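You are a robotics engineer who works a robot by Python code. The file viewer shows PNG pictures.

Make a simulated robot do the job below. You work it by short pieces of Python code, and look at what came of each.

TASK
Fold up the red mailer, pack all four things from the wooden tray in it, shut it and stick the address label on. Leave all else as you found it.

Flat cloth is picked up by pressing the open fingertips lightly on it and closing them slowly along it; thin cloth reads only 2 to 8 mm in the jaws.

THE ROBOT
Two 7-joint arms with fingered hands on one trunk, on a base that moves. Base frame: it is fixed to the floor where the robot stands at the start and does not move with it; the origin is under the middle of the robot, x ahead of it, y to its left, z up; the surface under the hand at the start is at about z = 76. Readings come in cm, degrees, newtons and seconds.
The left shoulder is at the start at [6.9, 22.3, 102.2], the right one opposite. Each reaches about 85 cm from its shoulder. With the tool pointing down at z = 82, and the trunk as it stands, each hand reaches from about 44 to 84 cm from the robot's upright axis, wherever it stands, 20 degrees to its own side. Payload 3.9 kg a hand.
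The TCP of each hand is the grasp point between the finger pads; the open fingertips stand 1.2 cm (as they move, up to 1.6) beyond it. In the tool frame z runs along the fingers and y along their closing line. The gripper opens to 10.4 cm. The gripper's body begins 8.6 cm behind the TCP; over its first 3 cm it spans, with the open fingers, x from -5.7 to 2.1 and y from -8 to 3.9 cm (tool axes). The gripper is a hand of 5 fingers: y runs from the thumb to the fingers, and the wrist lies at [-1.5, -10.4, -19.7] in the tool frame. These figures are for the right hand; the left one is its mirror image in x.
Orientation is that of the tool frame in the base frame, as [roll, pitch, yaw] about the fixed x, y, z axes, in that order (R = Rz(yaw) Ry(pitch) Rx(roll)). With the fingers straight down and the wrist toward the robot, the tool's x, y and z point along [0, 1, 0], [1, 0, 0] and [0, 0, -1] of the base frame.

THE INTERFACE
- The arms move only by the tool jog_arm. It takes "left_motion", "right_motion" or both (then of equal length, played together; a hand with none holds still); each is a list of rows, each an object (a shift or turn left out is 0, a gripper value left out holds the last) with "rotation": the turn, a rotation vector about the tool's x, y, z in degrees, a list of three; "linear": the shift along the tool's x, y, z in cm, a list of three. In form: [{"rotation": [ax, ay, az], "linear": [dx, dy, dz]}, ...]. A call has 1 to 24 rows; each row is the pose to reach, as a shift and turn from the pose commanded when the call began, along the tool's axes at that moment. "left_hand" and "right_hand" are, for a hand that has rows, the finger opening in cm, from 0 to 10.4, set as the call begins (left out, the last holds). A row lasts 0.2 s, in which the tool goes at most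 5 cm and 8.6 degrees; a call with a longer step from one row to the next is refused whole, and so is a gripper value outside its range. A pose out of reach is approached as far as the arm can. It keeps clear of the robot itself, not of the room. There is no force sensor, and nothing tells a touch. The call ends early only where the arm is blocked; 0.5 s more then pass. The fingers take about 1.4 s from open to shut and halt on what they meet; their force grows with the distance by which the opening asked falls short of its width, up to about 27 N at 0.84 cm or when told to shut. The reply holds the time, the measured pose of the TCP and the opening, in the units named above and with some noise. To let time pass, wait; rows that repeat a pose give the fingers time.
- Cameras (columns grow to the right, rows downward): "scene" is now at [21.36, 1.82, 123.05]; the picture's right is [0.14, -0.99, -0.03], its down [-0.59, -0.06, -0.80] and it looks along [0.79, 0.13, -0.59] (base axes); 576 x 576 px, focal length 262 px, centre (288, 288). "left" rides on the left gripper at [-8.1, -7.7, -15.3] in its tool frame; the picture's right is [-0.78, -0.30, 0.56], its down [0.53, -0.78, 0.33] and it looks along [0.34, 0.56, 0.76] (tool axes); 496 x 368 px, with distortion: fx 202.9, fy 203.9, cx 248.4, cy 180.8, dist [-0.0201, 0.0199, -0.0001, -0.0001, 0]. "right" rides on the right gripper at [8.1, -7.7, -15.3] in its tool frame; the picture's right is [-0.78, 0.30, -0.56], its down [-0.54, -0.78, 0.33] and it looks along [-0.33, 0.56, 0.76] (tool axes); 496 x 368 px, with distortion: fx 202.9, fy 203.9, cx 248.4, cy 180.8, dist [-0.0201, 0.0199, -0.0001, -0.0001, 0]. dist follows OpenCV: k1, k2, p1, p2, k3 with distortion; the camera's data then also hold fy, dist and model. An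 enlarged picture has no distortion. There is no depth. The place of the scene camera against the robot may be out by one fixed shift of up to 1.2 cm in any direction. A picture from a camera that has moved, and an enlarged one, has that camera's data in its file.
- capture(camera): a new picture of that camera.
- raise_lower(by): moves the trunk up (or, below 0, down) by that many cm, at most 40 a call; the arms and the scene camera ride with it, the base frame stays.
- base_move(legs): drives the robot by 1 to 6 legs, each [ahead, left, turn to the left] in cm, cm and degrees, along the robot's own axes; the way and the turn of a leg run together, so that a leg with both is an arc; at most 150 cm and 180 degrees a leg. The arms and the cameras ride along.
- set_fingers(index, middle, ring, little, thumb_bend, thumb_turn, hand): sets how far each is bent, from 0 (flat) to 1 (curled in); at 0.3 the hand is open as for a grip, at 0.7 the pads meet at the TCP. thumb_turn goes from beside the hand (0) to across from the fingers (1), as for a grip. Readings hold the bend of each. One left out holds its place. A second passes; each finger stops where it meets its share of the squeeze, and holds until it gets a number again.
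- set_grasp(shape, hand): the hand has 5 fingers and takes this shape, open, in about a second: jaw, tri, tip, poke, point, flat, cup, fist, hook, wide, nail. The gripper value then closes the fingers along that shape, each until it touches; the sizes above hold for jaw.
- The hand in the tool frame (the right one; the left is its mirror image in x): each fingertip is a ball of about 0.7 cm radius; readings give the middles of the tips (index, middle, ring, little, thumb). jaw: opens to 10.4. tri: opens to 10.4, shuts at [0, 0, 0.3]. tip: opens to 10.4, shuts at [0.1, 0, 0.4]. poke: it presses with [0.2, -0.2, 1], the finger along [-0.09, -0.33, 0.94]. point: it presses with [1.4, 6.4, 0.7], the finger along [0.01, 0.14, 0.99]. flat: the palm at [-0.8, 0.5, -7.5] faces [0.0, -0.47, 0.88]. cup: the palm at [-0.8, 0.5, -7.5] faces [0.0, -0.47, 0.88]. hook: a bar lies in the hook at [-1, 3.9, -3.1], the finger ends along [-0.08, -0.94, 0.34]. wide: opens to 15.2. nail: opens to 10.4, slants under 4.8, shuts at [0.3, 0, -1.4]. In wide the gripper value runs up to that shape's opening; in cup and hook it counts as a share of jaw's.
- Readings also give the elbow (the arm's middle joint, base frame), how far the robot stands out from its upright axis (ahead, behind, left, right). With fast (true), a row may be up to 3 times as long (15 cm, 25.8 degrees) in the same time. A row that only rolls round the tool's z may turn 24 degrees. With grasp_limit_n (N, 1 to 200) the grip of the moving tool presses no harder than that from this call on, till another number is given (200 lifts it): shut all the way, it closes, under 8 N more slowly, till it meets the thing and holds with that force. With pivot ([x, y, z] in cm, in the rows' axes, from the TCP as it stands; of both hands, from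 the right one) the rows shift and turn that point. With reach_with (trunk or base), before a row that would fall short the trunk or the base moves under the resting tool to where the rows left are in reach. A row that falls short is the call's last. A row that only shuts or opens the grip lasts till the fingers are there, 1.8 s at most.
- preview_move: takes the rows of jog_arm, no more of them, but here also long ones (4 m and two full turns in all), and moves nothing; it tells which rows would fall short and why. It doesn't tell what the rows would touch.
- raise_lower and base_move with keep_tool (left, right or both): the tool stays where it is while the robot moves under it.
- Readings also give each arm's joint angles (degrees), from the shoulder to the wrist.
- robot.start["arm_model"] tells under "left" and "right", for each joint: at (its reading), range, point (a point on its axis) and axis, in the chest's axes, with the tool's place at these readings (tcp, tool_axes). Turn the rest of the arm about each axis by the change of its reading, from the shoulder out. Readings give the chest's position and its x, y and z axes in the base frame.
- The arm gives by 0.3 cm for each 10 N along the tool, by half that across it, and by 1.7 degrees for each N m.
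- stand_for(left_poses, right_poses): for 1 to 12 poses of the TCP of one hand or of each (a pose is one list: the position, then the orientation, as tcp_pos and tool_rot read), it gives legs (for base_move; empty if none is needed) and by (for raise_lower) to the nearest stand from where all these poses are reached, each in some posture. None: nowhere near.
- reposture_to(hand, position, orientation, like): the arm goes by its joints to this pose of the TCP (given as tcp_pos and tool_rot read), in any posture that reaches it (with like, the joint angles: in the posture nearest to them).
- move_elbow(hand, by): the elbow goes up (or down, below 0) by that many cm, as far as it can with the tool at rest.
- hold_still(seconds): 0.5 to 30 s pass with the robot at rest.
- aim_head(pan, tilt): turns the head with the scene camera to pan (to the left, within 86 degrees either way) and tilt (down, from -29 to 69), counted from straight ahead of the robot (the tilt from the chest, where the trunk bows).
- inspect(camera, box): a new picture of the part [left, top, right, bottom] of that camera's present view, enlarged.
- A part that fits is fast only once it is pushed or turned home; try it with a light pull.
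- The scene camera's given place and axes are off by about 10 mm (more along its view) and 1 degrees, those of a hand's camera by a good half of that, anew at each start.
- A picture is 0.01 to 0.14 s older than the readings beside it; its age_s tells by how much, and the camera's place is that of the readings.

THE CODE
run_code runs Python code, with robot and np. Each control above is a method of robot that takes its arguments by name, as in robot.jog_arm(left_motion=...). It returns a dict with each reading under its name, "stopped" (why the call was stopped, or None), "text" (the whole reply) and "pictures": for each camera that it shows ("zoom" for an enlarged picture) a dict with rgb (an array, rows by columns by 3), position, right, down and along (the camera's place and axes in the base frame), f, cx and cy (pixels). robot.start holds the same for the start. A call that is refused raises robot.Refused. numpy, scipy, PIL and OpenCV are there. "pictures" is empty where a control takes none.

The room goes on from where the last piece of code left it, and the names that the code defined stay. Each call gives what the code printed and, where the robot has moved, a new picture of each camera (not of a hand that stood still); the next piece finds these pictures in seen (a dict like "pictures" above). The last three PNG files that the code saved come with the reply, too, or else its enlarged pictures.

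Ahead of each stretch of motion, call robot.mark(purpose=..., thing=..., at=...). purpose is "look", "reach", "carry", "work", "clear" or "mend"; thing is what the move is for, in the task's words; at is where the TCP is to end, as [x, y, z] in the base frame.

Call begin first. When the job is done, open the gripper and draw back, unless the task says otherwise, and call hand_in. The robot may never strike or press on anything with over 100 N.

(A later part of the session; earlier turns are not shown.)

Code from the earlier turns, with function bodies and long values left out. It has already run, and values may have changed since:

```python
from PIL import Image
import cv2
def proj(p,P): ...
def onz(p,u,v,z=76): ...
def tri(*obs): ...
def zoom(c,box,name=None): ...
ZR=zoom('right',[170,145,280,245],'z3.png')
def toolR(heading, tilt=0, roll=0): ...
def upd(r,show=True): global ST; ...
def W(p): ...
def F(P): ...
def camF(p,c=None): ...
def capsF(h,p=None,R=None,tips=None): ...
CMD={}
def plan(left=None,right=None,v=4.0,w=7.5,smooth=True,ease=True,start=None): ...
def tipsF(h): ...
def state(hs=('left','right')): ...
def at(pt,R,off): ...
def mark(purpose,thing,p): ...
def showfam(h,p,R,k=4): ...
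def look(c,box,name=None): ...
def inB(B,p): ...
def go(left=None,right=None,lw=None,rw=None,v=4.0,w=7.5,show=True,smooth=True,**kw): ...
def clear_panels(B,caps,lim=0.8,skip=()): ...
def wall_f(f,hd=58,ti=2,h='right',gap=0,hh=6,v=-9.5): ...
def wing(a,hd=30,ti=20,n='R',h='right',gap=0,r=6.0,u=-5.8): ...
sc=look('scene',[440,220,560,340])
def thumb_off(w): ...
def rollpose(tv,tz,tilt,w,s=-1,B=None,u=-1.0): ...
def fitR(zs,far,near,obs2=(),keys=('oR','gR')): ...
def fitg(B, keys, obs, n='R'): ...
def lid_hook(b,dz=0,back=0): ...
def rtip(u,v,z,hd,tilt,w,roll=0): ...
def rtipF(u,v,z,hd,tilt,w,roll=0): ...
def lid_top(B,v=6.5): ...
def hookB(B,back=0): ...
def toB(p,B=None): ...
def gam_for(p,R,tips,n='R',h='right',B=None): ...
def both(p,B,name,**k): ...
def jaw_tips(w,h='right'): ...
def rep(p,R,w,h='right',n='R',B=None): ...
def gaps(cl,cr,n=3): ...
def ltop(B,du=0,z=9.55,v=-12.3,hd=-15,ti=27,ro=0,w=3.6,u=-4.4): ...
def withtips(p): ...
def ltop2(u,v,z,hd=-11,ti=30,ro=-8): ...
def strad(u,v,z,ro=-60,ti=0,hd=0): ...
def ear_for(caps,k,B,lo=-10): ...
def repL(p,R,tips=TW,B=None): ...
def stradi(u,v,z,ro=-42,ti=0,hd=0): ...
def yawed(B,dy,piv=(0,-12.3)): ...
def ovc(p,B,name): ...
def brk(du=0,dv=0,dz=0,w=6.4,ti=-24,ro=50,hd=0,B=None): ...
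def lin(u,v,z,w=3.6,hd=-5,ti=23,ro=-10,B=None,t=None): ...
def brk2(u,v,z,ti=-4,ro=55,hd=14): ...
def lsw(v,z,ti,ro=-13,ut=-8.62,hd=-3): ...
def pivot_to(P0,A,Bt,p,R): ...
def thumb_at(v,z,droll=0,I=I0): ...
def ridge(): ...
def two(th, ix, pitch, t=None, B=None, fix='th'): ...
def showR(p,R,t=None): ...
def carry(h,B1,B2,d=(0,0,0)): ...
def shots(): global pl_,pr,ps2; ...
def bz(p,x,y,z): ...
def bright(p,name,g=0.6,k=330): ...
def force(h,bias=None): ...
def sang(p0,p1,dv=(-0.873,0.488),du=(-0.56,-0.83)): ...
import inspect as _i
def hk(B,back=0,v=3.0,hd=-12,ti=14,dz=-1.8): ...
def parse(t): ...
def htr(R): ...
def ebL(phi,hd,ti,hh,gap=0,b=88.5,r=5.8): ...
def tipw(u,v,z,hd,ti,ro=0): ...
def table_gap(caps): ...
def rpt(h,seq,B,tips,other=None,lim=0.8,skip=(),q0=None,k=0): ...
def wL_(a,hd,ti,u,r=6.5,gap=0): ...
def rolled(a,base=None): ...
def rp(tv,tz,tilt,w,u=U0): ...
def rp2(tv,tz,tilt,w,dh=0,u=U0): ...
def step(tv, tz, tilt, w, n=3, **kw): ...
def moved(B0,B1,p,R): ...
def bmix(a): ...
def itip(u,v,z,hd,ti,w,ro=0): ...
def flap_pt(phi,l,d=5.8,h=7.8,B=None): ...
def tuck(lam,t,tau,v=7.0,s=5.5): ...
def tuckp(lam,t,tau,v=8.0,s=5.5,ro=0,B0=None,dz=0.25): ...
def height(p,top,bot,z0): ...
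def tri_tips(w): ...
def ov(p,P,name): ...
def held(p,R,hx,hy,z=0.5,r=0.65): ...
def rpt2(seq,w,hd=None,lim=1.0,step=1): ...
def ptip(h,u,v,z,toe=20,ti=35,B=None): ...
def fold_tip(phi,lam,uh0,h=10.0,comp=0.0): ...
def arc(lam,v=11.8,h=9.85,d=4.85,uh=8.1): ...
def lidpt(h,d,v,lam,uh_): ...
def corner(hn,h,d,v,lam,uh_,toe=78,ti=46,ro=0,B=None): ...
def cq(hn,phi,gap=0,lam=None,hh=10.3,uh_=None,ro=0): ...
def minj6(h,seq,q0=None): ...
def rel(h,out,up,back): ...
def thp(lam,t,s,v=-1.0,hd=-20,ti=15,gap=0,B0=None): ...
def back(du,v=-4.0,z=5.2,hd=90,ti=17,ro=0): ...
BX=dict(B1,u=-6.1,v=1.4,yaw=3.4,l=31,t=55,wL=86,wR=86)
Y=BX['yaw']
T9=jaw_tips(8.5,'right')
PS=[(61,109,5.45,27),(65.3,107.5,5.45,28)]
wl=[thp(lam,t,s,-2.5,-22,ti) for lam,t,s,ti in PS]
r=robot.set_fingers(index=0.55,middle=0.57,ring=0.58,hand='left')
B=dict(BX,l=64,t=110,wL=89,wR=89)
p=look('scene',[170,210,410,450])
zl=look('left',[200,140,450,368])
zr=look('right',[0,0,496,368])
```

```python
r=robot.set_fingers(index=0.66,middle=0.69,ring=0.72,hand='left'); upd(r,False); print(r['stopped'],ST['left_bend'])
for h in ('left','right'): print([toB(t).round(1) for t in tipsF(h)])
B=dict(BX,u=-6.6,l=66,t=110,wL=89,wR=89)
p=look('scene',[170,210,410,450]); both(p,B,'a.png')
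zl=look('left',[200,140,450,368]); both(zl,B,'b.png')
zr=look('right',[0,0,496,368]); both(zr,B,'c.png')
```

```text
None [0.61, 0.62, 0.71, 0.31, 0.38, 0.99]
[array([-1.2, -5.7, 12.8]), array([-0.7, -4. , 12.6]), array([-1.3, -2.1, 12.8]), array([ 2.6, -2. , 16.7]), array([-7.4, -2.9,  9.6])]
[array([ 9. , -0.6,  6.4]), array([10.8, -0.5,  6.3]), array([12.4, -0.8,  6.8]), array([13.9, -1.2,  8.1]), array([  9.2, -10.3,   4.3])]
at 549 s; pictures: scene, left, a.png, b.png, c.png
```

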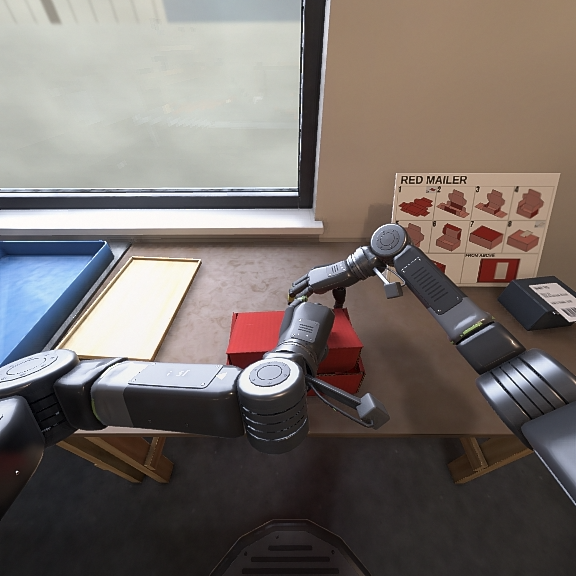

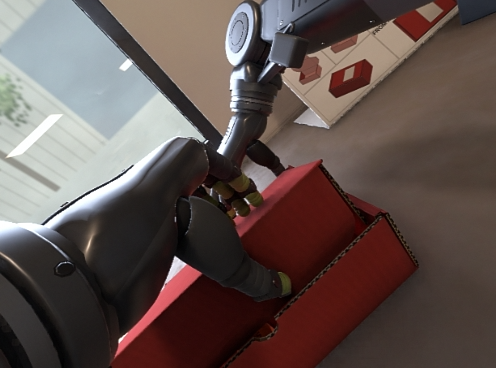

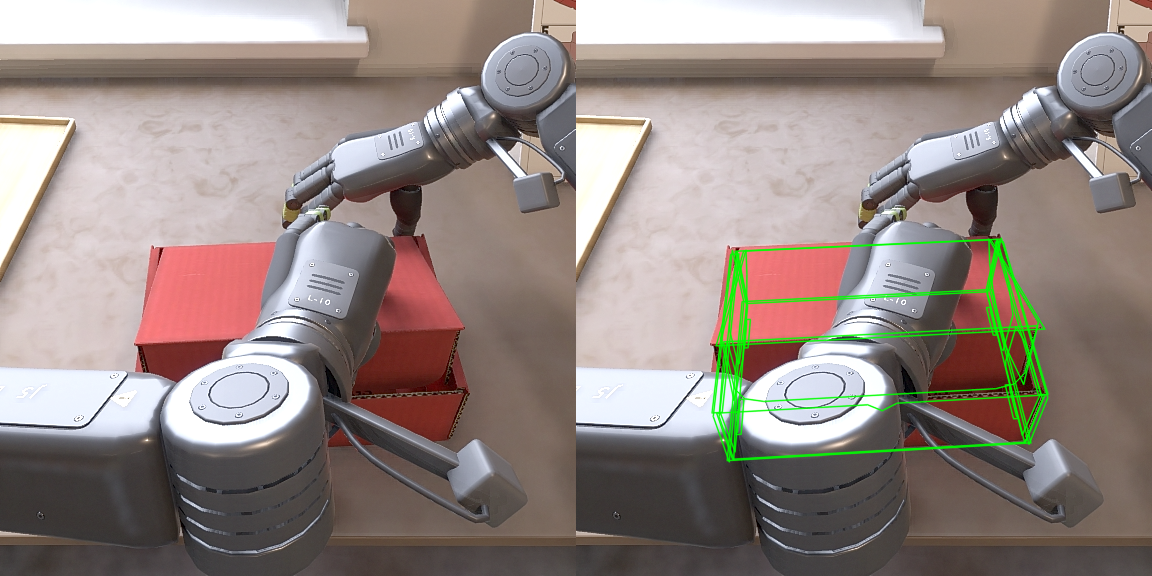

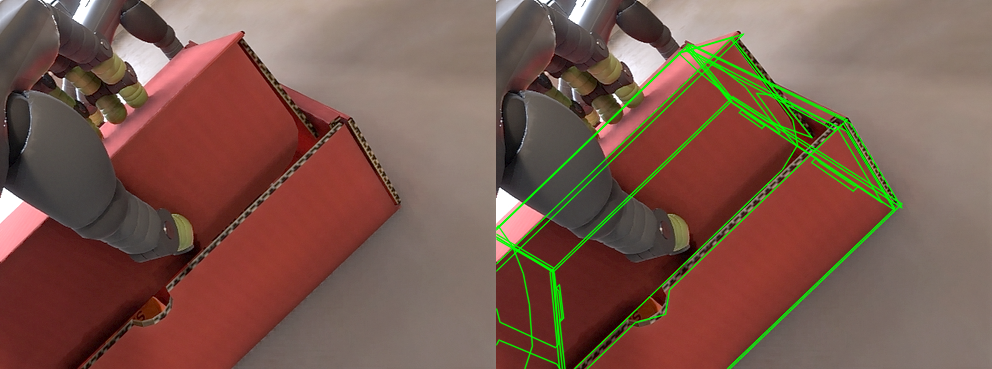

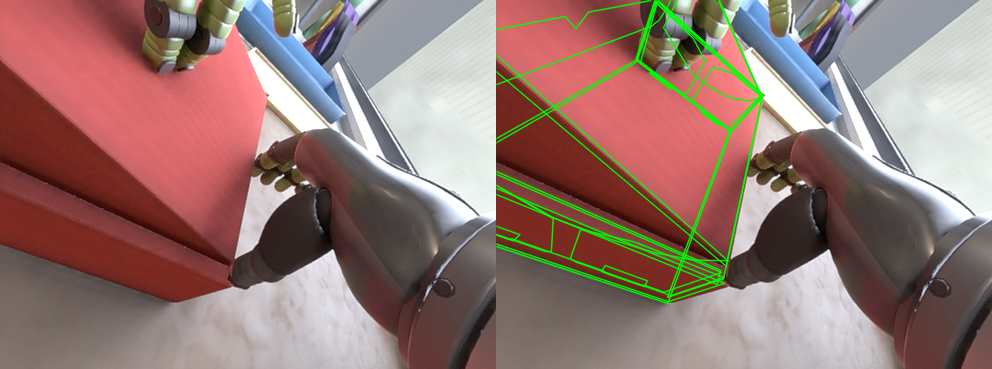

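```python
r=robot.set_fingers(thumb_bend=0.12,hand='left'); upd(r,False); print(r['stopped'],ST['left_bend'])
for h in ('left','right'): print([toB(t).round(1) for t in tipsF(h)])
state(['left'])
B=dict(BX,u=-6.5,l=67.5,t=102,wL=89,wR=89)
p=look('scene',[170,210,410,450]); both(p,B,'a.png')
zl=look('left',[200,140,450,368]); both(zl,B,'b.png')
```

```text
None [0.61, 0.62, 0.71, 0.31, 0.01, 0.97]
[array([-1.3, -5.7, 12.7]), array([-0.7, -4.1, 12.4]), array([-1.3, -2.1, 12.7]), array([ 2.6, -2. , 16.5]), array([-9.3, -1.8,  9.1])]
[array([ 9. , -0.6,  6.4]), array([10.8, -0.5,  6.3]), array([12.4, -0.7,  6.8]), array([13.9, -1.2,  8.1]), array([  9.2, -10.3,   4.3])]
left t 550.2 F [-8.58 -3.25 12.24] err [-0.1  -0.06 -0.03] 0.2 deg w 8.0 q [66.1, 19.6, -83.1, 123.0, 1.0, -86.5, 75.4] elbowF [-23.  34.  20.]
   tipsF [[-7.06, -4.35, 12.65], [-6.58, -2.71, 12.42], [-7.27, -0.81, 12.69], [-3.38, -0.45, 16.54], [-15.32, -0.92, 9.07]] tool [[-0.56, 1.78, 0.48], [1.14, 1.62, 0.65], [2.73, 0.64, -0.18], [4.29, 5.61, -1.89], [0.09, -7.78, -0.57]]
at 550 s; pictures: scene, left, a.png, b.png
```

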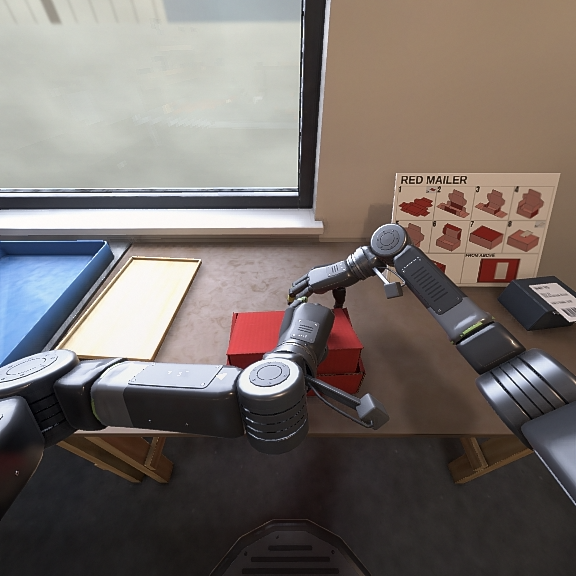

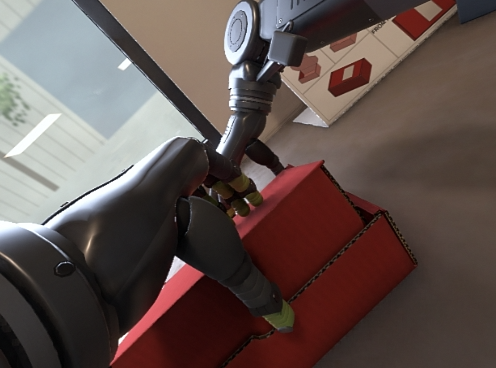

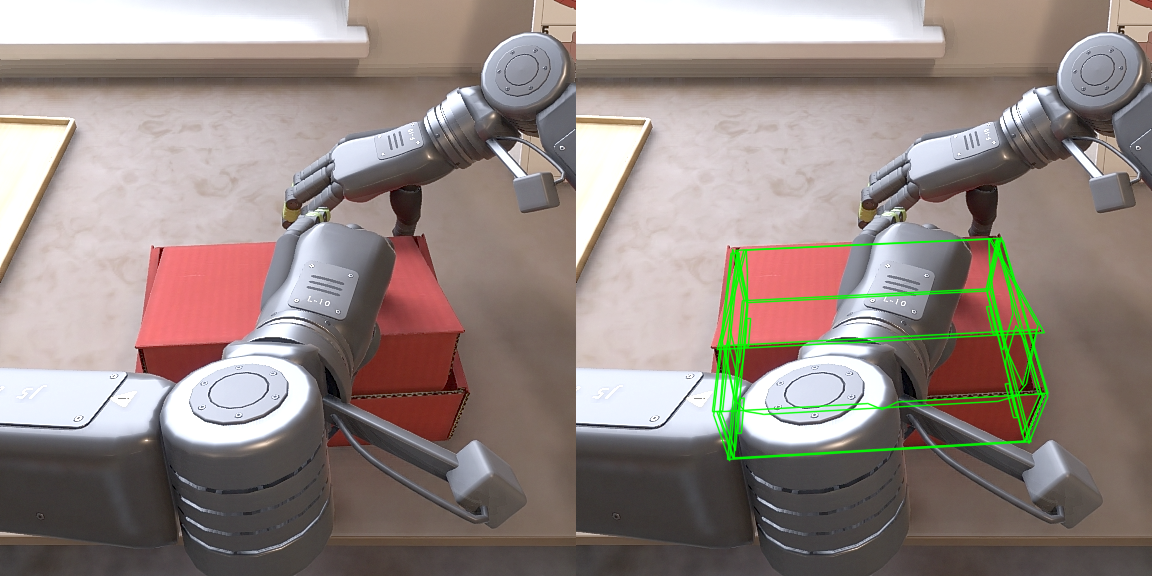

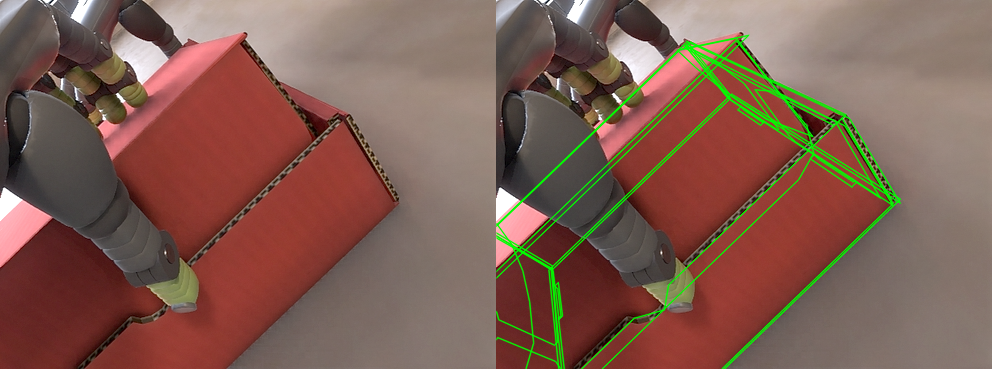

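```python
BX=dict(BX,u=-6.5,l=68,t=102,wL=89,wR=89)
off=np.array([1.14,1.62,0.65]); p0,R0=CMD['left']; c0=toB(p0+R0@off); print(c0)
L0=np.radians(68); h0=(8-c0[0])*np.sin(L0)+(c0[2]-8.15)*np.cos(L0); n0=-(8-c0[0])*np.cos(L0)+(c0[2]-8.15)*np.sin(L0); print(h0,n0)
def prs(lam,ti): return at(inB(BX,lidpt(h0,-n0,c0[1],lam,8.0)),toolR(BX['yaw']-22,ti),off)
wl=[prs(74,24),prs(82,20),prs(90.5,18)]
for w_,lam in zip(wl,(74,82,90.5)): rpt('left',[w_],dict(BX,l=lam,t=92),ST['left_fingertips'],other=capsF('right'),lim=1.2,k=4)
mark('work','red mailer lid',wl[-1][0])
r=go(left=wl,v=0.9,w=3)
for h in ('left','right'): print([toB(t).round(1) for t in tipsF(h)])
B=dict(BX,l=90.5,t=89)
p=look('scene',[170,210,410,450]); both(p,B,'a.png')
zl=look('left',[150,110,450,368]); both(zl,B,'b.png')
zr=look('right',[0,0,496,368]); both(zr,B,'c.png')
```

```text
[-0.21685512 -4.05611655 12.45177951]
9.230010367402237 0.9104523993651674
[-8.9 -3.2 11.5] [-9.4 -1.6  8.9] [ 66.  20. -82. 122.   6. -86.  74.] 0.0 {'f': (0.6, 17), 'l': (-0.1, 9), 't': (0.7, 17)} tab (8.1, 17) 4.4
[-9.3 -3.2 10.4] [-10.   -1.6   8.3] [ 66.  19. -81. 120.  10. -87.  73.] 0.0 {'f': (1.0, 17), 'l': (-0.1, 9)} tab (7.5, 17) 4.2
[-9.5 -3.2  9.1] [-10.3  -1.5   7.2] [ 66.  19. -82. 119.  11. -86.  73.] 0.0 {'l': (-0.1, 9)} tab (6.4, 17) 4.4
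left t 552.0 F [-9.42 -3.46  9.4 ] err [ 0.09 -0.21  0.3 ] 0.4 deg w 7.95 q [66.1, 18.1, -82.0, 119.7, 10.8, -87.4, 73.7] elbowF [-23.  33.  19.]
   tipsF [[-7.89, -4.55, 9.42], [-7.23, -2.92, 9.39], [-8.03, -1.04, 9.76], [-3.57, -0.87, 12.94], [-16.38, -0.93, 7.56]] tool [[-0.56, 1.71, 0.54], [1.2, 1.81, 0.6], [2.73, 0.64, -0.18], [4.29, 5.61, -1.89], [0.2, -7.61, -0.58]]
[array([-1.7, -5.9,  9.4]), array([-1. , -4.3,  9.4]), array([-1.7, -2.3,  9.8]), array([ 2.8, -2.4, 12.9]), array([-10. ,  -1.7,   7.6])]
[array([ 9.4, -0.6,  6.4]), array([11.2, -0.5,  6.3]), array([12.8, -0.8,  6.8]), array([14.3, -1.2,  8.1]), array([  9.6, -10.3,   4.3])]
at 552 s; pictures: scene, left, a.png, b.png, c.png
```

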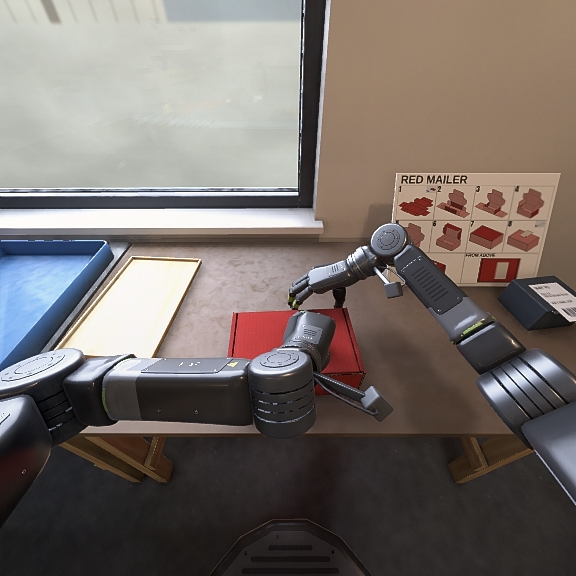

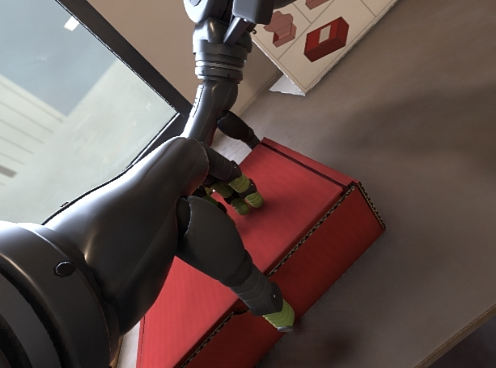

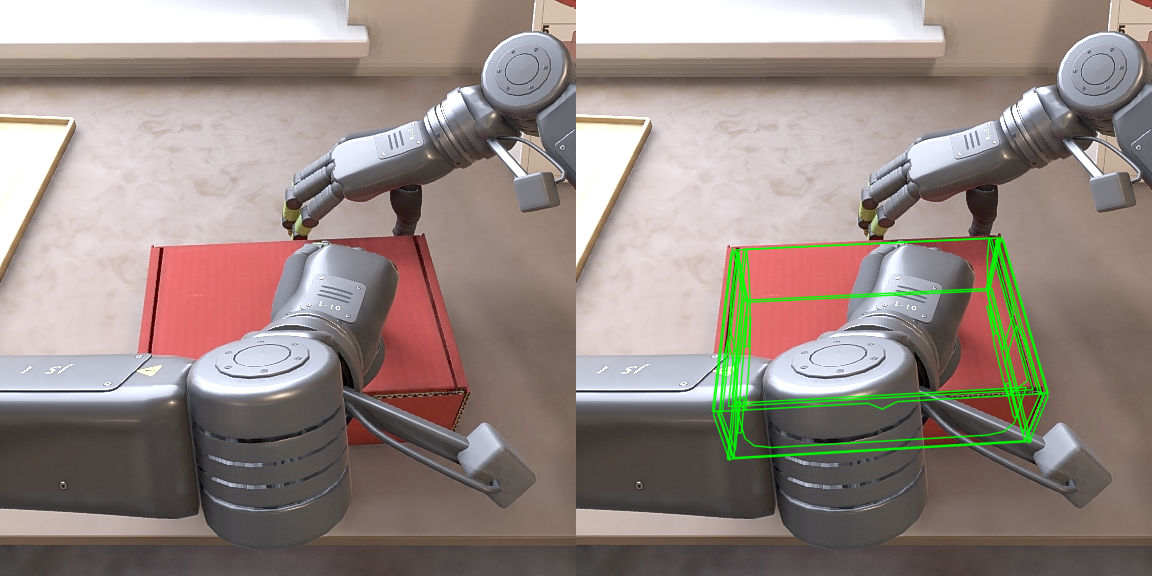

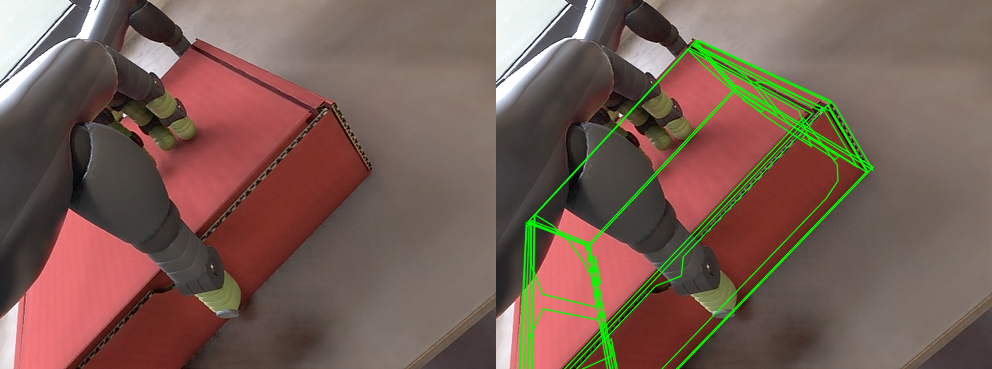

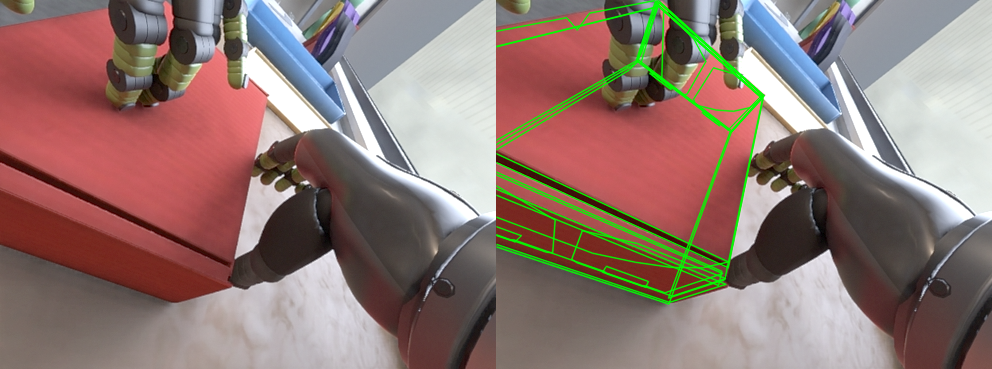

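```python
p0,R0=CMD['left']
r=go(left=[(p0+[0,0,-0.6],R0)],v=0.3)
print([toB(t).round(2) for t in tipsF('left')])
zl=look('left',[270,130,400,240]); both(zl,dict(BX,l=90.5,t=89),'b.png')
zr=look('right',[0,130,250,330]); both(zr,dict(BX,l=90.5,t=89),'c.png')
```

```text
left t 553.0 F [-9.49 -3.47  8.79] err [ 0.01 -0.23  0.29] 0.5 deg w 7.94 q [65.5, 18.3, -82.4, 119.5, 10.1, -86.8, 73.9] elbowF [-23.  33.  19.]
   tipsF [[-7.97, -4.57, 8.82], [-7.31, -2.94, 8.78], [-8.11, -1.06, 9.15], [-3.65, -0.89, 12.34], [-16.46, -0.95, 6.93]] tool [[-0.56, 1.71, 0.54], [1.2, 1.81, 0.6], [2.73, 0.64, -0.18], [4.29, 5.61, -1.89], [0.2, -7.61, -0.58]]
[array([-1.82, -5.87,  8.82]), array([-1.06, -4.28,  8.78]), array([-1.75, -2.36,  9.15]), array([ 2.71, -2.45, 12.34]), array([-10.08,  -1.76,   6.93])]
at 553 s; pictures: scene, left, b.png, c.png
```

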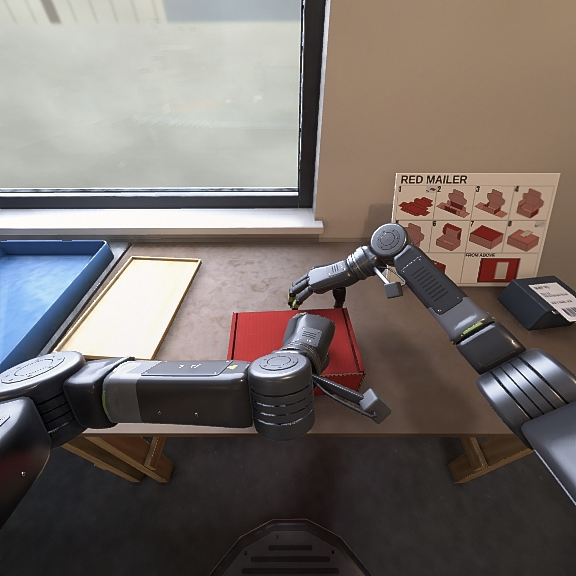

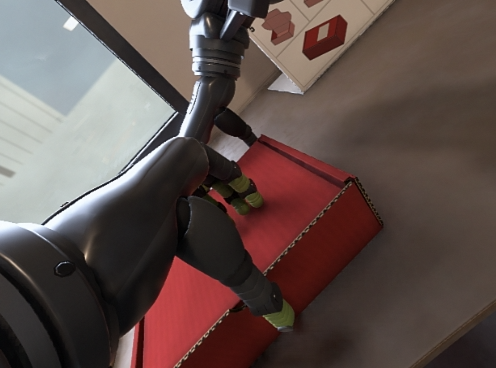

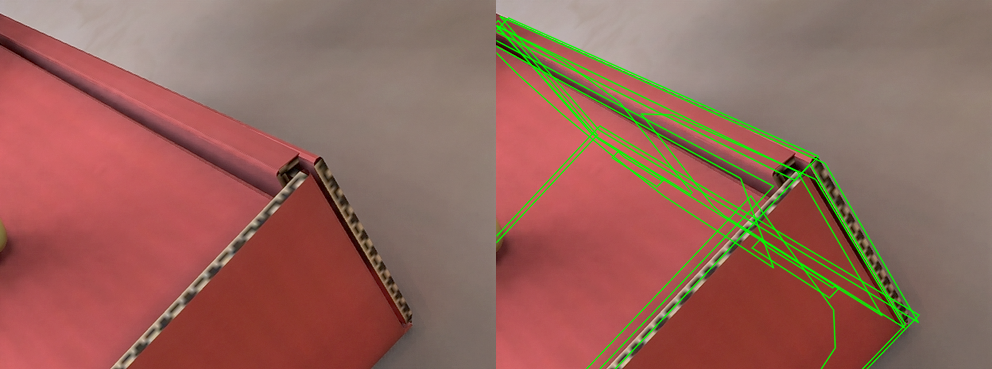

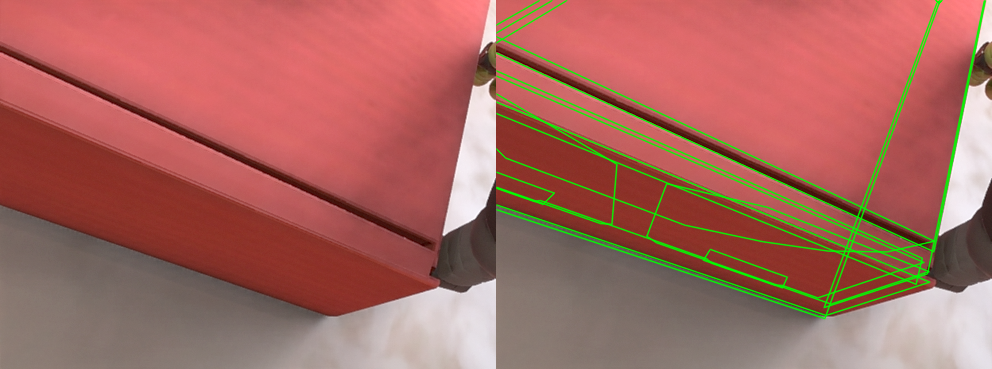

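```python
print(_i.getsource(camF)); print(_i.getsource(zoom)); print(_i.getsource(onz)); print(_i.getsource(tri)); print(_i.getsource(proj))
pd0=look('scene',[486,255,576,345]); Image.fromarray(pd0['rgb']).save('a.png')
pc=look('scene',[385,215,550,295]); Image.fromarray(pc['rgb']).save('b.png')
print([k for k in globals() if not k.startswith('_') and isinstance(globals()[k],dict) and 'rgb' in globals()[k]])
```

```text
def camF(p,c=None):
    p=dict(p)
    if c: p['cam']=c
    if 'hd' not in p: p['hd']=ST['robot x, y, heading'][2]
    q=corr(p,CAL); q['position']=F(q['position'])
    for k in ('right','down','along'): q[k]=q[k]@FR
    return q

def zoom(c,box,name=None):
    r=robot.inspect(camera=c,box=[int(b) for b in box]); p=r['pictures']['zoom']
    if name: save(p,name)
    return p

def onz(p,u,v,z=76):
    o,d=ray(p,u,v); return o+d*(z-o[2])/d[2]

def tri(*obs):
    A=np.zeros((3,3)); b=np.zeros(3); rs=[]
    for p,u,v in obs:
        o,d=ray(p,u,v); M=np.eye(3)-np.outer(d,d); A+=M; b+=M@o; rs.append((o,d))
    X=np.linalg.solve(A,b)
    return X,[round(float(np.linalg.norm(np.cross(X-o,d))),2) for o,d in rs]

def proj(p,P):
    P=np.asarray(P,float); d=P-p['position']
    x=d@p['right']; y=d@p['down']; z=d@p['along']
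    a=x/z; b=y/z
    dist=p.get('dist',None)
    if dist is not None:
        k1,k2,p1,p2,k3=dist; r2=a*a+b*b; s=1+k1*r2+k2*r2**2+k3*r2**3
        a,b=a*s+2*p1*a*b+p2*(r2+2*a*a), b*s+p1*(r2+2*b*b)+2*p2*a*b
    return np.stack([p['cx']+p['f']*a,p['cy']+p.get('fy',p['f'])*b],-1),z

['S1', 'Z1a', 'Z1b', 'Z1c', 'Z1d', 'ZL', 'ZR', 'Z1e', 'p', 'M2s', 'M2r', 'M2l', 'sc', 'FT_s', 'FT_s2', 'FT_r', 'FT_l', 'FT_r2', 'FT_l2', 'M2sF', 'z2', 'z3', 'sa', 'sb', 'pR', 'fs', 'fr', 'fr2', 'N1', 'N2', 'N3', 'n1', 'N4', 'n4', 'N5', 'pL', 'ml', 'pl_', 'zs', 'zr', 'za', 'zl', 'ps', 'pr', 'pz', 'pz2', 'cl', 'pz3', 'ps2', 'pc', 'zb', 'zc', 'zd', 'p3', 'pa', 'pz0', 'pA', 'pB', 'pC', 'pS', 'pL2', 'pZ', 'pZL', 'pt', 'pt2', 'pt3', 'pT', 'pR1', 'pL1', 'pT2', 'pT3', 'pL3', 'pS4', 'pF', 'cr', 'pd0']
at 553 s; pictures: a.png, b.png
```

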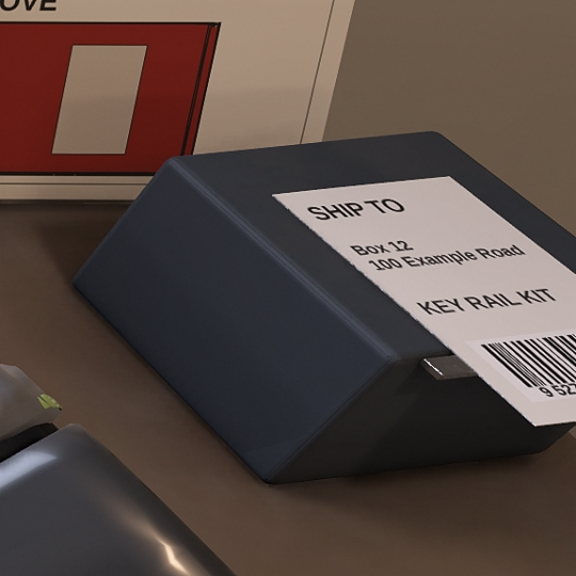

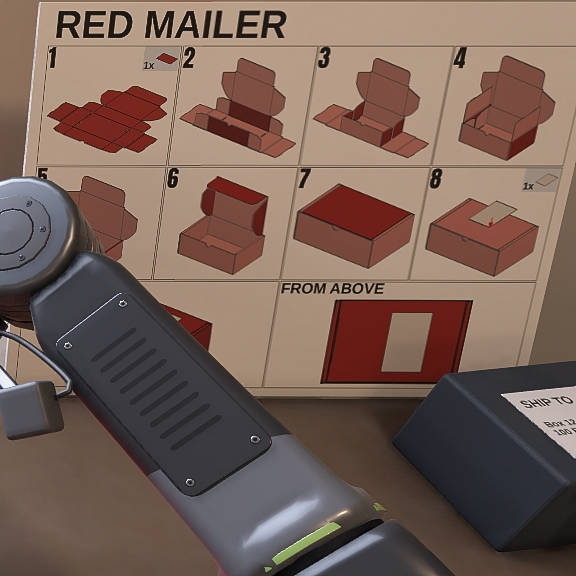

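```python
pc=look('scene',[470,250,530,290]); Image.fromarray(pc['rgb']).save('b.png')
# dispenser
P0=onz(pd0,272,484,-0.06); print('front-left foot',P0.round(2)); print('back-left foot',onz(pd0,74,292,-0.06).round(2),'front-right foot',onz(pd0,540,453,-0.06).round(2))
for z in (5,5.5,6,6.5):
    print(z,[onz(pd0,x,y,z).round(1).tolist() for x,y in ((392,362),(172,158),(432,132),(272,195),(447,177),(535,426))])
```

```text
front-left foot [  2.21 -56.28  -0.06]
back-left foot [ 12.31 -54.48  -0.06] front-right foot [ 3.700e+00 -6.765e+01 -6.000e-02]
5 [[4.0, -58.7, 5.0], [15.2, -57.5, 5.0], [16.9, -69.5, 5.0], [13.0, -60.1, 5.0], [14.0, -68.0, 5.0], [1.0, -61.6, 5.0]]
5.5 [[3.6, -58.0, 5.5], [14.7, -56.8, 5.5], [16.3, -68.7, 5.5], [12.4, -59.5, 5.5], [13.5, -67.3, 5.5], [0.6, -61.0, 5.5]]
6 [[3.1, -57.4, 6.0], [14.1, -56.2, 6.0], [15.7, -67.9, 6.0], [11.9, -58.8, 6.0], [13.0, -66.6, 6.0], [0.2, -60.3, 6.0]]
6.5 [[2.7, -56.7, 6.5], [13.6, -55.6, 6.5], [15.1, -67.2, 6.5], [11.4, -58.2, 6.5], [12.4, -65.8, 6.5], [-0.2, -59.6, 6.5]]
at 553 s; pictures: b.png
```

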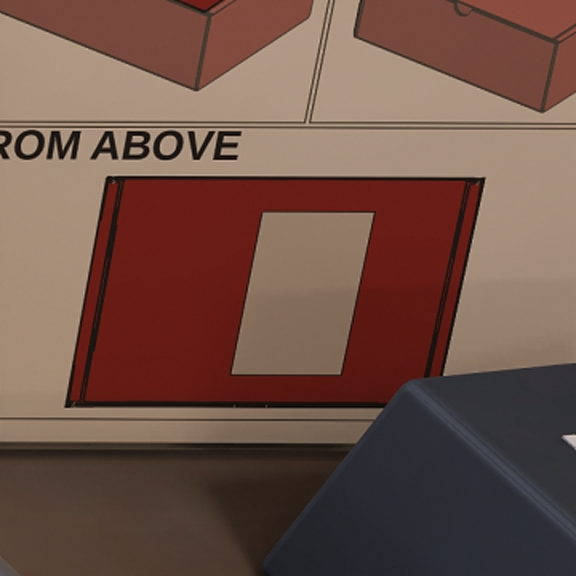

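```python
src=np.float32([(107,177),(485,178),(439,407),(66,407)]); dst=np.float32([(8.1,12.8),(8.1,-12.8),(-8.1,-12.8),(-8.1,12.8)])
H=cv2.getPerspectiveTransform(src,dst)
print(cv2.perspectiveTransform(np.float32([[(262,212),(374,212),(342,375),(231,375),(250,406)]]),H).round(2))
Lc=np.array([6.,-63.5,6.5])
for k,v in list(globals().items()):
    if isinstance(v,dict) and 'rgb' in v and 'position' in v and not k.startswith('_'):
        try:
            inF=np.linalg.norm(np.array(v['position'])[2])<70
            q=v if inF else None
            if q is None: 
                u,d=proj(dict(v,position=np.array(v['position']),right=np.array(v['right']),down=np.array(v['down']),along=np.array(v['along'])),W(Lc))
            else: u,d=proj(q,Lc)
            hh,ww=v['rgb'].shape[:2]
            if d>0 and 0<u[0]<ww and 0<u[1]<hh: print(k,inF,u.round(),round(float(d)),np.round(v['position'],1),round(v['f']))
        except Exception as e: print(k,'err',e)
```

```text
[[[ 5.69  1.89]
  [ 5.71 -5.71]
  [-5.81 -5.69]
  [-5.81  1.92]
  [-8.03  0.21]]]
ZR False [288. 234.] 43 [ 45.6  -2.9 119.2] 749
M2s False [1997.  295.] 67 [ 24.6  47.8 130.8] 1050
sc True [363. 235.] 71 [-49.5  -2.1  52.5] 1260
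M2sF True [2054.  291.] 64 [-38.5  -1.8  52.5] 1050
ps True [516. 269.] 71 [-49.5  -1.9  52.4] 262
cl True [404.  27.] 65 [-26.9  21.5  32.1] 203
pd0 True [511. 294.] 63 [-37.    2.4  52.3] 1680
at 553 s; pictures: none, as the robot has not moved
```

```python
Image.fromarray(sc['rgb']).save('a.png'); Image.fromarray(ZR['rgb']).save('b.png')
print({k:v for k,v in ZR.items() if k!='rgb'})
```

```text
{'position': array([ 45.56,  -2.92, 119.17]), 'right': array([ 0.2964, -0.7754,  0.5576]), 'down': array([-0.7776, -0.5348, -0.3305]), 'along': array([ 0.5545, -0.3356, -0.7615]), 'f': 749.1, 'cx': 334.7, 'cy': 131.8, 'age_s': 0.024, 'cam': 'right'}
at 553 s; pictures: a.png, b.png
```

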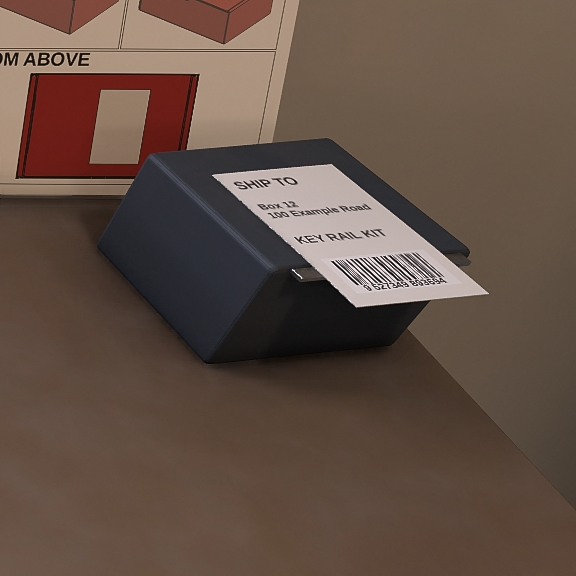

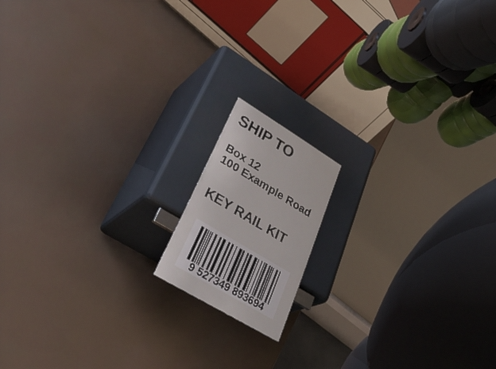

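```python
zr0=camF(dict(ZR,hd=ZR.get('hd',0.0)),'right')
pts={'BL':[(pd0,272,195),(sc,212,174),(zr0,238,97)],'BR':[(pd0,447,177),(sc,333,164),(zr0,342,151)],'FL':[(pd0,535,426),(sc,356,307),(zr0,153,273)],'FR':[(sc,489,293),(zr0,279,341)],
 'plateFL':[(pd0,438,377),(sc,301,280),(zr0,153,222)],'plateBL':[(pd0,420,359),(sc,291,270),(zr0,160,207)],'plateFR':[(sc,472,263),(zr0,310,308)],'footFL':[(pd0,272,484),(sc,209,363),(zr0,102,229)],'topFL':[(pd0,392,362),(sc,275,270),(zr0,147,200)]}
LB={}
for k,o in pts.items():
    X,e=tri(*o); LB[k]=X; print(k,X.round(2),e)
print(np.linalg.norm(LB['BL']-LB['BR']),np.linalg.norm(LB['FL']-LB['FR']),np.linalg.norm(LB['BL']-LB['FL']),np.linalg.norm(LB['BR']-LB['FR']))
d=LB['BL']+LB['BR']-LB['FL']-LB['FR']; print(np.degrees(np.arctan2(d[1],d[0])))
```

```text
BL [ 10.25 -56.74   7.57] [0.01, 0.05, 0.06]
BR [ 11.23 -63.9    7.9 ] [0.22, 0.31, 0.52]
FL [ -1.04 -58.24   7.5 ] [0.01, 0.01, 0.01]
FR [-2.000e-02 -6.582e+01  7.540e+00] [0.03, 0.03]
plateFL [  1.24 -56.83   7.3 ] [0.06, 0.04, 0.09]
plateBL [  2.03 -56.7    7.37] [0.04, 0.0, 0.04]
plateFR [  2.53 -66.65   7.46] [0.02, 0.02]
footFL [  1.99 -55.89   0.27] [0.03, 0.01, 0.03]
topFL [  2.07 -55.95   7.2 ] [0.08, 0.1, 0.12]
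7.230232980315578 7.641573426849326 11.387598343089875 11.422692756638487
8.615159276835069
at 553 s; pictures: none, as the robot has not moved
```

```python
hdL=7.7; eL=np.array([np.cos(np.radians(hdL)),np.sin(np.radians(hdL)),0]); FE=(LB['FL']+LB['FR'])/2; FE[2]=7.3; print(FE)
for ti in (55,62,68):
    R=toolR(hdL,ti); w_=at(FE+1.4*eL,R,[0,0,0.35]); print('grasp',ti,w_[0].round(1),'tab',table_gap(capsF('right',*w_,tri_tips(3.5))),'wrist',(w_[0]+R@[-1.5,-10.4,-19.7]).round(1)); showfam('right',*w_)
    R=toolR(Y,ti); w_=at(inB(BX,np.array([-3.5,-1.9,12.3])),R,[0,0,0.35]); print('place',w_[0].round(1)); showfam('right',*w_)
print(ST['robot x, y, heading'],F(np.array(ST['chest position'])).round(1))
```

```text
[ -0.53141606 -62.02953384   7.3       ]
grasp 55 [  0.6 -61.9   7.5] tab (4.5, 17) wrist [-21.1 -66.3  10.3]
   el [-38. -41.  13.] q [ 32.  38.  45.  44.  97. -63. -92.] m 42
   el [-35. -40.  13.] q [ 38.  34.  58.  44.  80. -70. -92.] m 42
   el [-41. -44.  14.] q [ 25.  44.  28.  44. 120. -55. -96.] m 42
   el [-44. -48.  18.] q [  21.   57.   -3.   44.  162.  -46. -109.] m 2
place [-10.2  -0.7  12.5]
   el [-52. -22.   2.] q [  1.   6. -43. 127. -61. -47.  50.] m 17
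   el [-57. -15.   3.] q [-10.  -7. -33. 127. -56. -32.  35.] m 16
   el [-39. -31.   6.] q [ 25.  23. -67. 127. -57. -74.  69.] m 17
   el [-31. -34.  12.] q [ 47.  28. -88. 127. -49. -92.  82.] m 17
grasp 62 [  0.5 -61.9   7.5] tab (3.0, 0) wrist [-21.3 -66.4   7.5]
   el [-37. -41.  13.] q [  34.   37.   47.   37.  104.  -67. -102.] m 35
   el [-38. -42.  13.] q [  32.   39.   42.   37.  110.  -65. -102.] m 35
   el [-39. -43.  14.] q [  30.   41.   35.   37.  119.  -62. -104.] m 35
   el [-42. -46.  16.] q [  24.   52.    3.   37.  161.  -54. -115.] m 3
place [-10.2  -0.7  12.5]
   el [-54. -22.   2.] q [ -3.   6. -41. 124. -75. -39.  63.] m 20
   el [-48. -28.   3.] q [  8.  16. -53. 124. -72. -54.  69.] m 20
   el [-40. -32.   6.] q [ 23.  24. -68. 124. -67. -71.  76.] m 20
   el [-30. -34.  13.] q [ 50.  28. -95. 124. -57. -94.  88.] m 20
grasp 68 [  0.5 -61.9   7.4] tab (0.6, 0) wrist [-21.2 -66.3   5.2]
   el [-36. -42.  14.] q [  37.   38.   50.   28.  108.  -72. -111.] m 26
   el [-36. -42.  14.] q [  38.   38.   54.   28.  103.  -73. -110.] m 26
   el [-36. -41.  14.] q [  39.   37.   56.   28.  100.  -74. -110.] m 26
   el [-39. -44.  15.] q [  31.   46.   16.   28.  149.  -64. -117.] m 15
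place [-10.2  -0.7  12.4]
   el [-52. -26.   2.] q [  1.  12. -46. 120. -87. -44.  79.] m 24
   el [-48. -29.   3.] q [  8.  18. -54. 120. -83. -53.  80.] m 24
   el [-44. -31.   5.] q [ 17.  22. -63. 120. -79. -63.  81.] m 24
   el [-27. -33.  15.] q [  57.   26. -106.  120.  -61. -101.   95.] m 14
[12.19, 53.3, -6.4] [-54.4   2.1  35.1]
at 553 s; pictures: none, as the robot has not moved
```

```python
BX=dict(BX,l=91,t=88)
p0,R0=CMD['left']
WL=[(p0+[-0.3,0,3.5],R0),(inB(BX,np.array([-1.5,6,15.5])),toolR(Y-40,16)),(inB(BX,np.array([1,16,15.])),toolR(Y-62,16))]
pl=plan(left=WL,v=3.0,w=6.5); rpt('left',pl['left'],BX,ST['left_fingertips'],lim=1.2,k=4)
TI=58; RG=toolR(hdL,TI); G=at(FE+1.4*eL+[0,0,0.15],RG,[0,0,0.35])
p1,R1=CMD['right']
WR=[(p1+[1.0,-1.0,5],R1),(np.array([2,-15,17.]),toolR(72,16)),(np.array([-6,-38,18.]),toolR(35,30)),(np.array([-9,-57,13.]),toolR(14,50)),(G[0]-6.5*eL+[0,0,0.8],RG)]
pl=plan(right=WR,v=4.0,w=7); rpt('right',pl['right'],BX,T9,lim=1.2,k=4)
```

```text
[-9.7 -3.2 10.1] [-10.2  -1.5   8.3] [ 67.  19. -81. 120.  12. -88.  73.] 0.0 {'l': (1.0, 9)} tab (7.5, 17) 
[-9.8 -3.1 12.5] [-10.3  -1.2  10.7] [ 69.  19. -79. 122.  17. -89.  71.] 0.0 {} tab (9.9, 17) 
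[-9.5 -1.1 13.9] [-9.6  1.4 12.2] [ 71.  25. -76. 125.  23. -83.  66.] 0.0 {} tab (11.4, 17) 
[-9.2  1.4 14.7] [-8.9  4.3 13. ] [ 72.  31. -74. 127.  28. -77.  62.] 0.0 {} tab (12.2, 17) 
[-8.8  3.9 15.2] [-8.2  7.1 13.6] [ 72.  37. -73. 128.  34. -71.  56.] 0.0 {} tab (12.8, 17) 
[-8.5  6.5 15.5] [-7.4 10.1 13.9] [ 73.  44. -72. 127.  40. -64.  50.] 0.0 {} tab (13.1, 17) 
[-8.1  9.1 15.5] [-6.3 13.1 14. ] [ 74.  50. -71. 126.  48. -55.  40.] 0.01 {} tab (13.2, 17) 
[-7.6 11.7 15.5] [-5.2 16.1 13.9] [ 75.  55. -72. 123.  60. -47.  26.] 0.01 {} tab (13.1, 17) 
[-7.1 14.2 15.3] [-4.  19.1 13.8] [ 76.  60. -74. 119.  75. -42.   9.] 0.0 {} tab (13.0, 17) 
[-6.7 16.3 15.2] [-2.9 21.4 13.6] [ 77.  62. -74. 115.  88. -40.  -7.] 0.01 {} tab (12.8, 17) 
[-6.5 17.4 15. ] [-2.3 22.7 13.5] [ 76.  63. -73. 113.  94. -41. -16.] 0.0 {} tab (12.7, 17) 
[ 4.3 -3.7  7.8] [ 10.3 -10.6   6.5] [ 66.  17. -43.  56.  91. -82. -68.] 0.0 {'b': (1.1, 6)} tab (5.7, 17) 
[ 4.7 -4.8 11.2] [ 10.5 -11.7   9.9] [ 69.  18. -42.  58.  91. -83. -64.] 0.0 {} tab (9.1, 17) 
[ 4.1 -7.4 13.8] [  9.3 -14.2  12.4] [ 67.  24. -40.  67.  92. -82. -56.] 0.0 {} tab (11.6, 17) 
[  3.3 -10.6  15.7] [  7.9 -17.2  14.2] [ 65.  30. -37.  74.  92. -81. -50.] 0.0 {} tab (13.4, 17) 
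[  2.3 -14.   16.8] [  6.3 -20.4  15.3] [ 62.  36. -34.  80.  93. -79. -46.] 0.0 {} tab (14.5, 17) 
[  1.2 -17.6  17.2] [  4.5 -23.6  15.5] [ 57.  42. -30.  87.  94. -75. -42.] 0.0 {} tab (14.7, 17) 
[ -0.1 -21.1  17.5] [  2.7 -26.8  15.5] [ 51.  48. -25.  92.  95. -71. -40.] 0.0 {} tab (14.8, 17) 
[ -1.5 -24.6  17.7] [  0.7 -29.9  15.6] [ 43.  55. -20.  96.  98. -66. -38.] 0.0 {} tab (14.8, 17) 
[ -2.9 -28.1  17.8] [ -1.1 -33.   15.6] [ 34.  61. -13. 100. 101. -60. -38.] 0.01 {} tab (14.8, 17) 
[ -4.2 -31.6  17.9] [ -2.9 -36.   15.5] [ 22.  66.  -4. 102. 105. -54. -39.] 0.01 {} tab (14.7, 17) 
[ -5.3 -35.2  18. ] [ -4.4 -39.1  15.4] [  7.  70.   8. 103. 109. -48. -41.] 0.02 {} tab (14.6, 17) 
[ -6.2 -38.9  18. ] [ -5.7 -42.3  15.2] [ -5.  68.  21. 102. 110. -46. -42.] 0.01 {} tab (14.4, 17) 
[ -7.  -42.5  17.6] [ -6.6 -45.6  14.6] [-10.  63.  30. 100. 111. -48. -47.] 0.0 {} tab (13.8, 17) 
[ -7.7 -46.1  16.9] [ -7.5 -48.9  13.6] [-11.  57.  35.  97. 112. -49. -53.] 0.01 {} tab (12.8, 17) 
[ -8.3 -49.7  15.9] [ -8.2 -52.1  12.3] [-10.  53.  38.  92. 114. -50. -59.] 0.0 {} tab (11.5, 17) 
[ -8.8 -53.2  14.6] [ -8.7 -55.3  10.8] [ -8.  49.  40.  87. 116. -52. -65.] 0.0 {} tab (10.1, 17) 
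[ -9.  -56.7  13.1] [ -8.9 -58.4   9.2] [ -5.  46.  42.  80. 118. -53. -72.] 0.0 {} tab (8.4, 17) 
[ -8.2 -59.7  11.2] [ -8.  -61.3   7.1] [  1.  44.  41.  70. 120. -55. -81.] 0.01 {} tab (6.3, 17) 
[ -6.7 -61.7   9.5] [ -6.5 -63.2   5.2] [  8.  43.  40.  61. 122. -57. -88.] 0.01 {} tab (4.4, 17) 
[ -5.9 -62.8   8.4] [ -5.6 -64.3   4.1] [ 12.  43.  39.  55. 122. -58. -93.] 0.0 {} tab (3.3, 17)
at 553 s; pictures: none, as the robot has not moved
```

```python
mark('clear','red mailer lid',WL[-1][0])
r=go(left=WL,right=WR[:2]+[(np.array([-2.5,-27,18.]),toolR(53,23))],v=3.0,w=6.5)
p=look('scene',[200,280,400,420]); both(p,BX,'a.png')
zl=look('left',[230,100,480,330]); both(zl,BX,'b.png')
zr=look('right',[60,80,280,300]); both(zr,BX,'c.png')
```

```text
left t 556.1 F [-6.55 17.32 15.18] err [-0.1  -0.11  0.18] 0.2 deg w 7.55 q [74.7, 62.6, -71.1, 113.6, 93.2, -41.8, -14.7] elbowF [-35.  53.  29.]
   tipsF [[-6.1, 15.5, 15.13], [-4.72, 16.41, 15.08], [-3.93, 18.26, 15.52], [-0.35, 15.41, 18.53], [-9.83, 23.52, 13.57]] tool [[-0.56, 1.71, 0.54], [1.09, 1.64, 0.57], [2.73, 0.64, -0.18], [4.29, 5.61, -1.89], [0.44, -7.17, -0.4]]
right t 556.1 F [ -2.54 -26.95  18.09] err [-0.04  0.05  0.09] 0.3 deg w 8.34 q [37.8, 58.5, -14.5, 98.3, 100.2, -63.9, -37.6] elbowF [-39. -48.  21.]
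   tipsF [[-0.27, -22.9, 19.71], [1.25, -23.8, 19.64], [2.41, -25.02, 20.09], [3.16, -26.4, 21.29], [-5.31, -30.47, 15.85]] tool [[0.64, 4.87, 0.31], [-1.11, 5.03, 0.45], [-2.77, 4.96, -0.07], [-4.2, 4.84, -1.44], [0.07, -4.99, 0.3]]
at 556 s; pictures: scene, right, left, a.png, b.png, c.png
```

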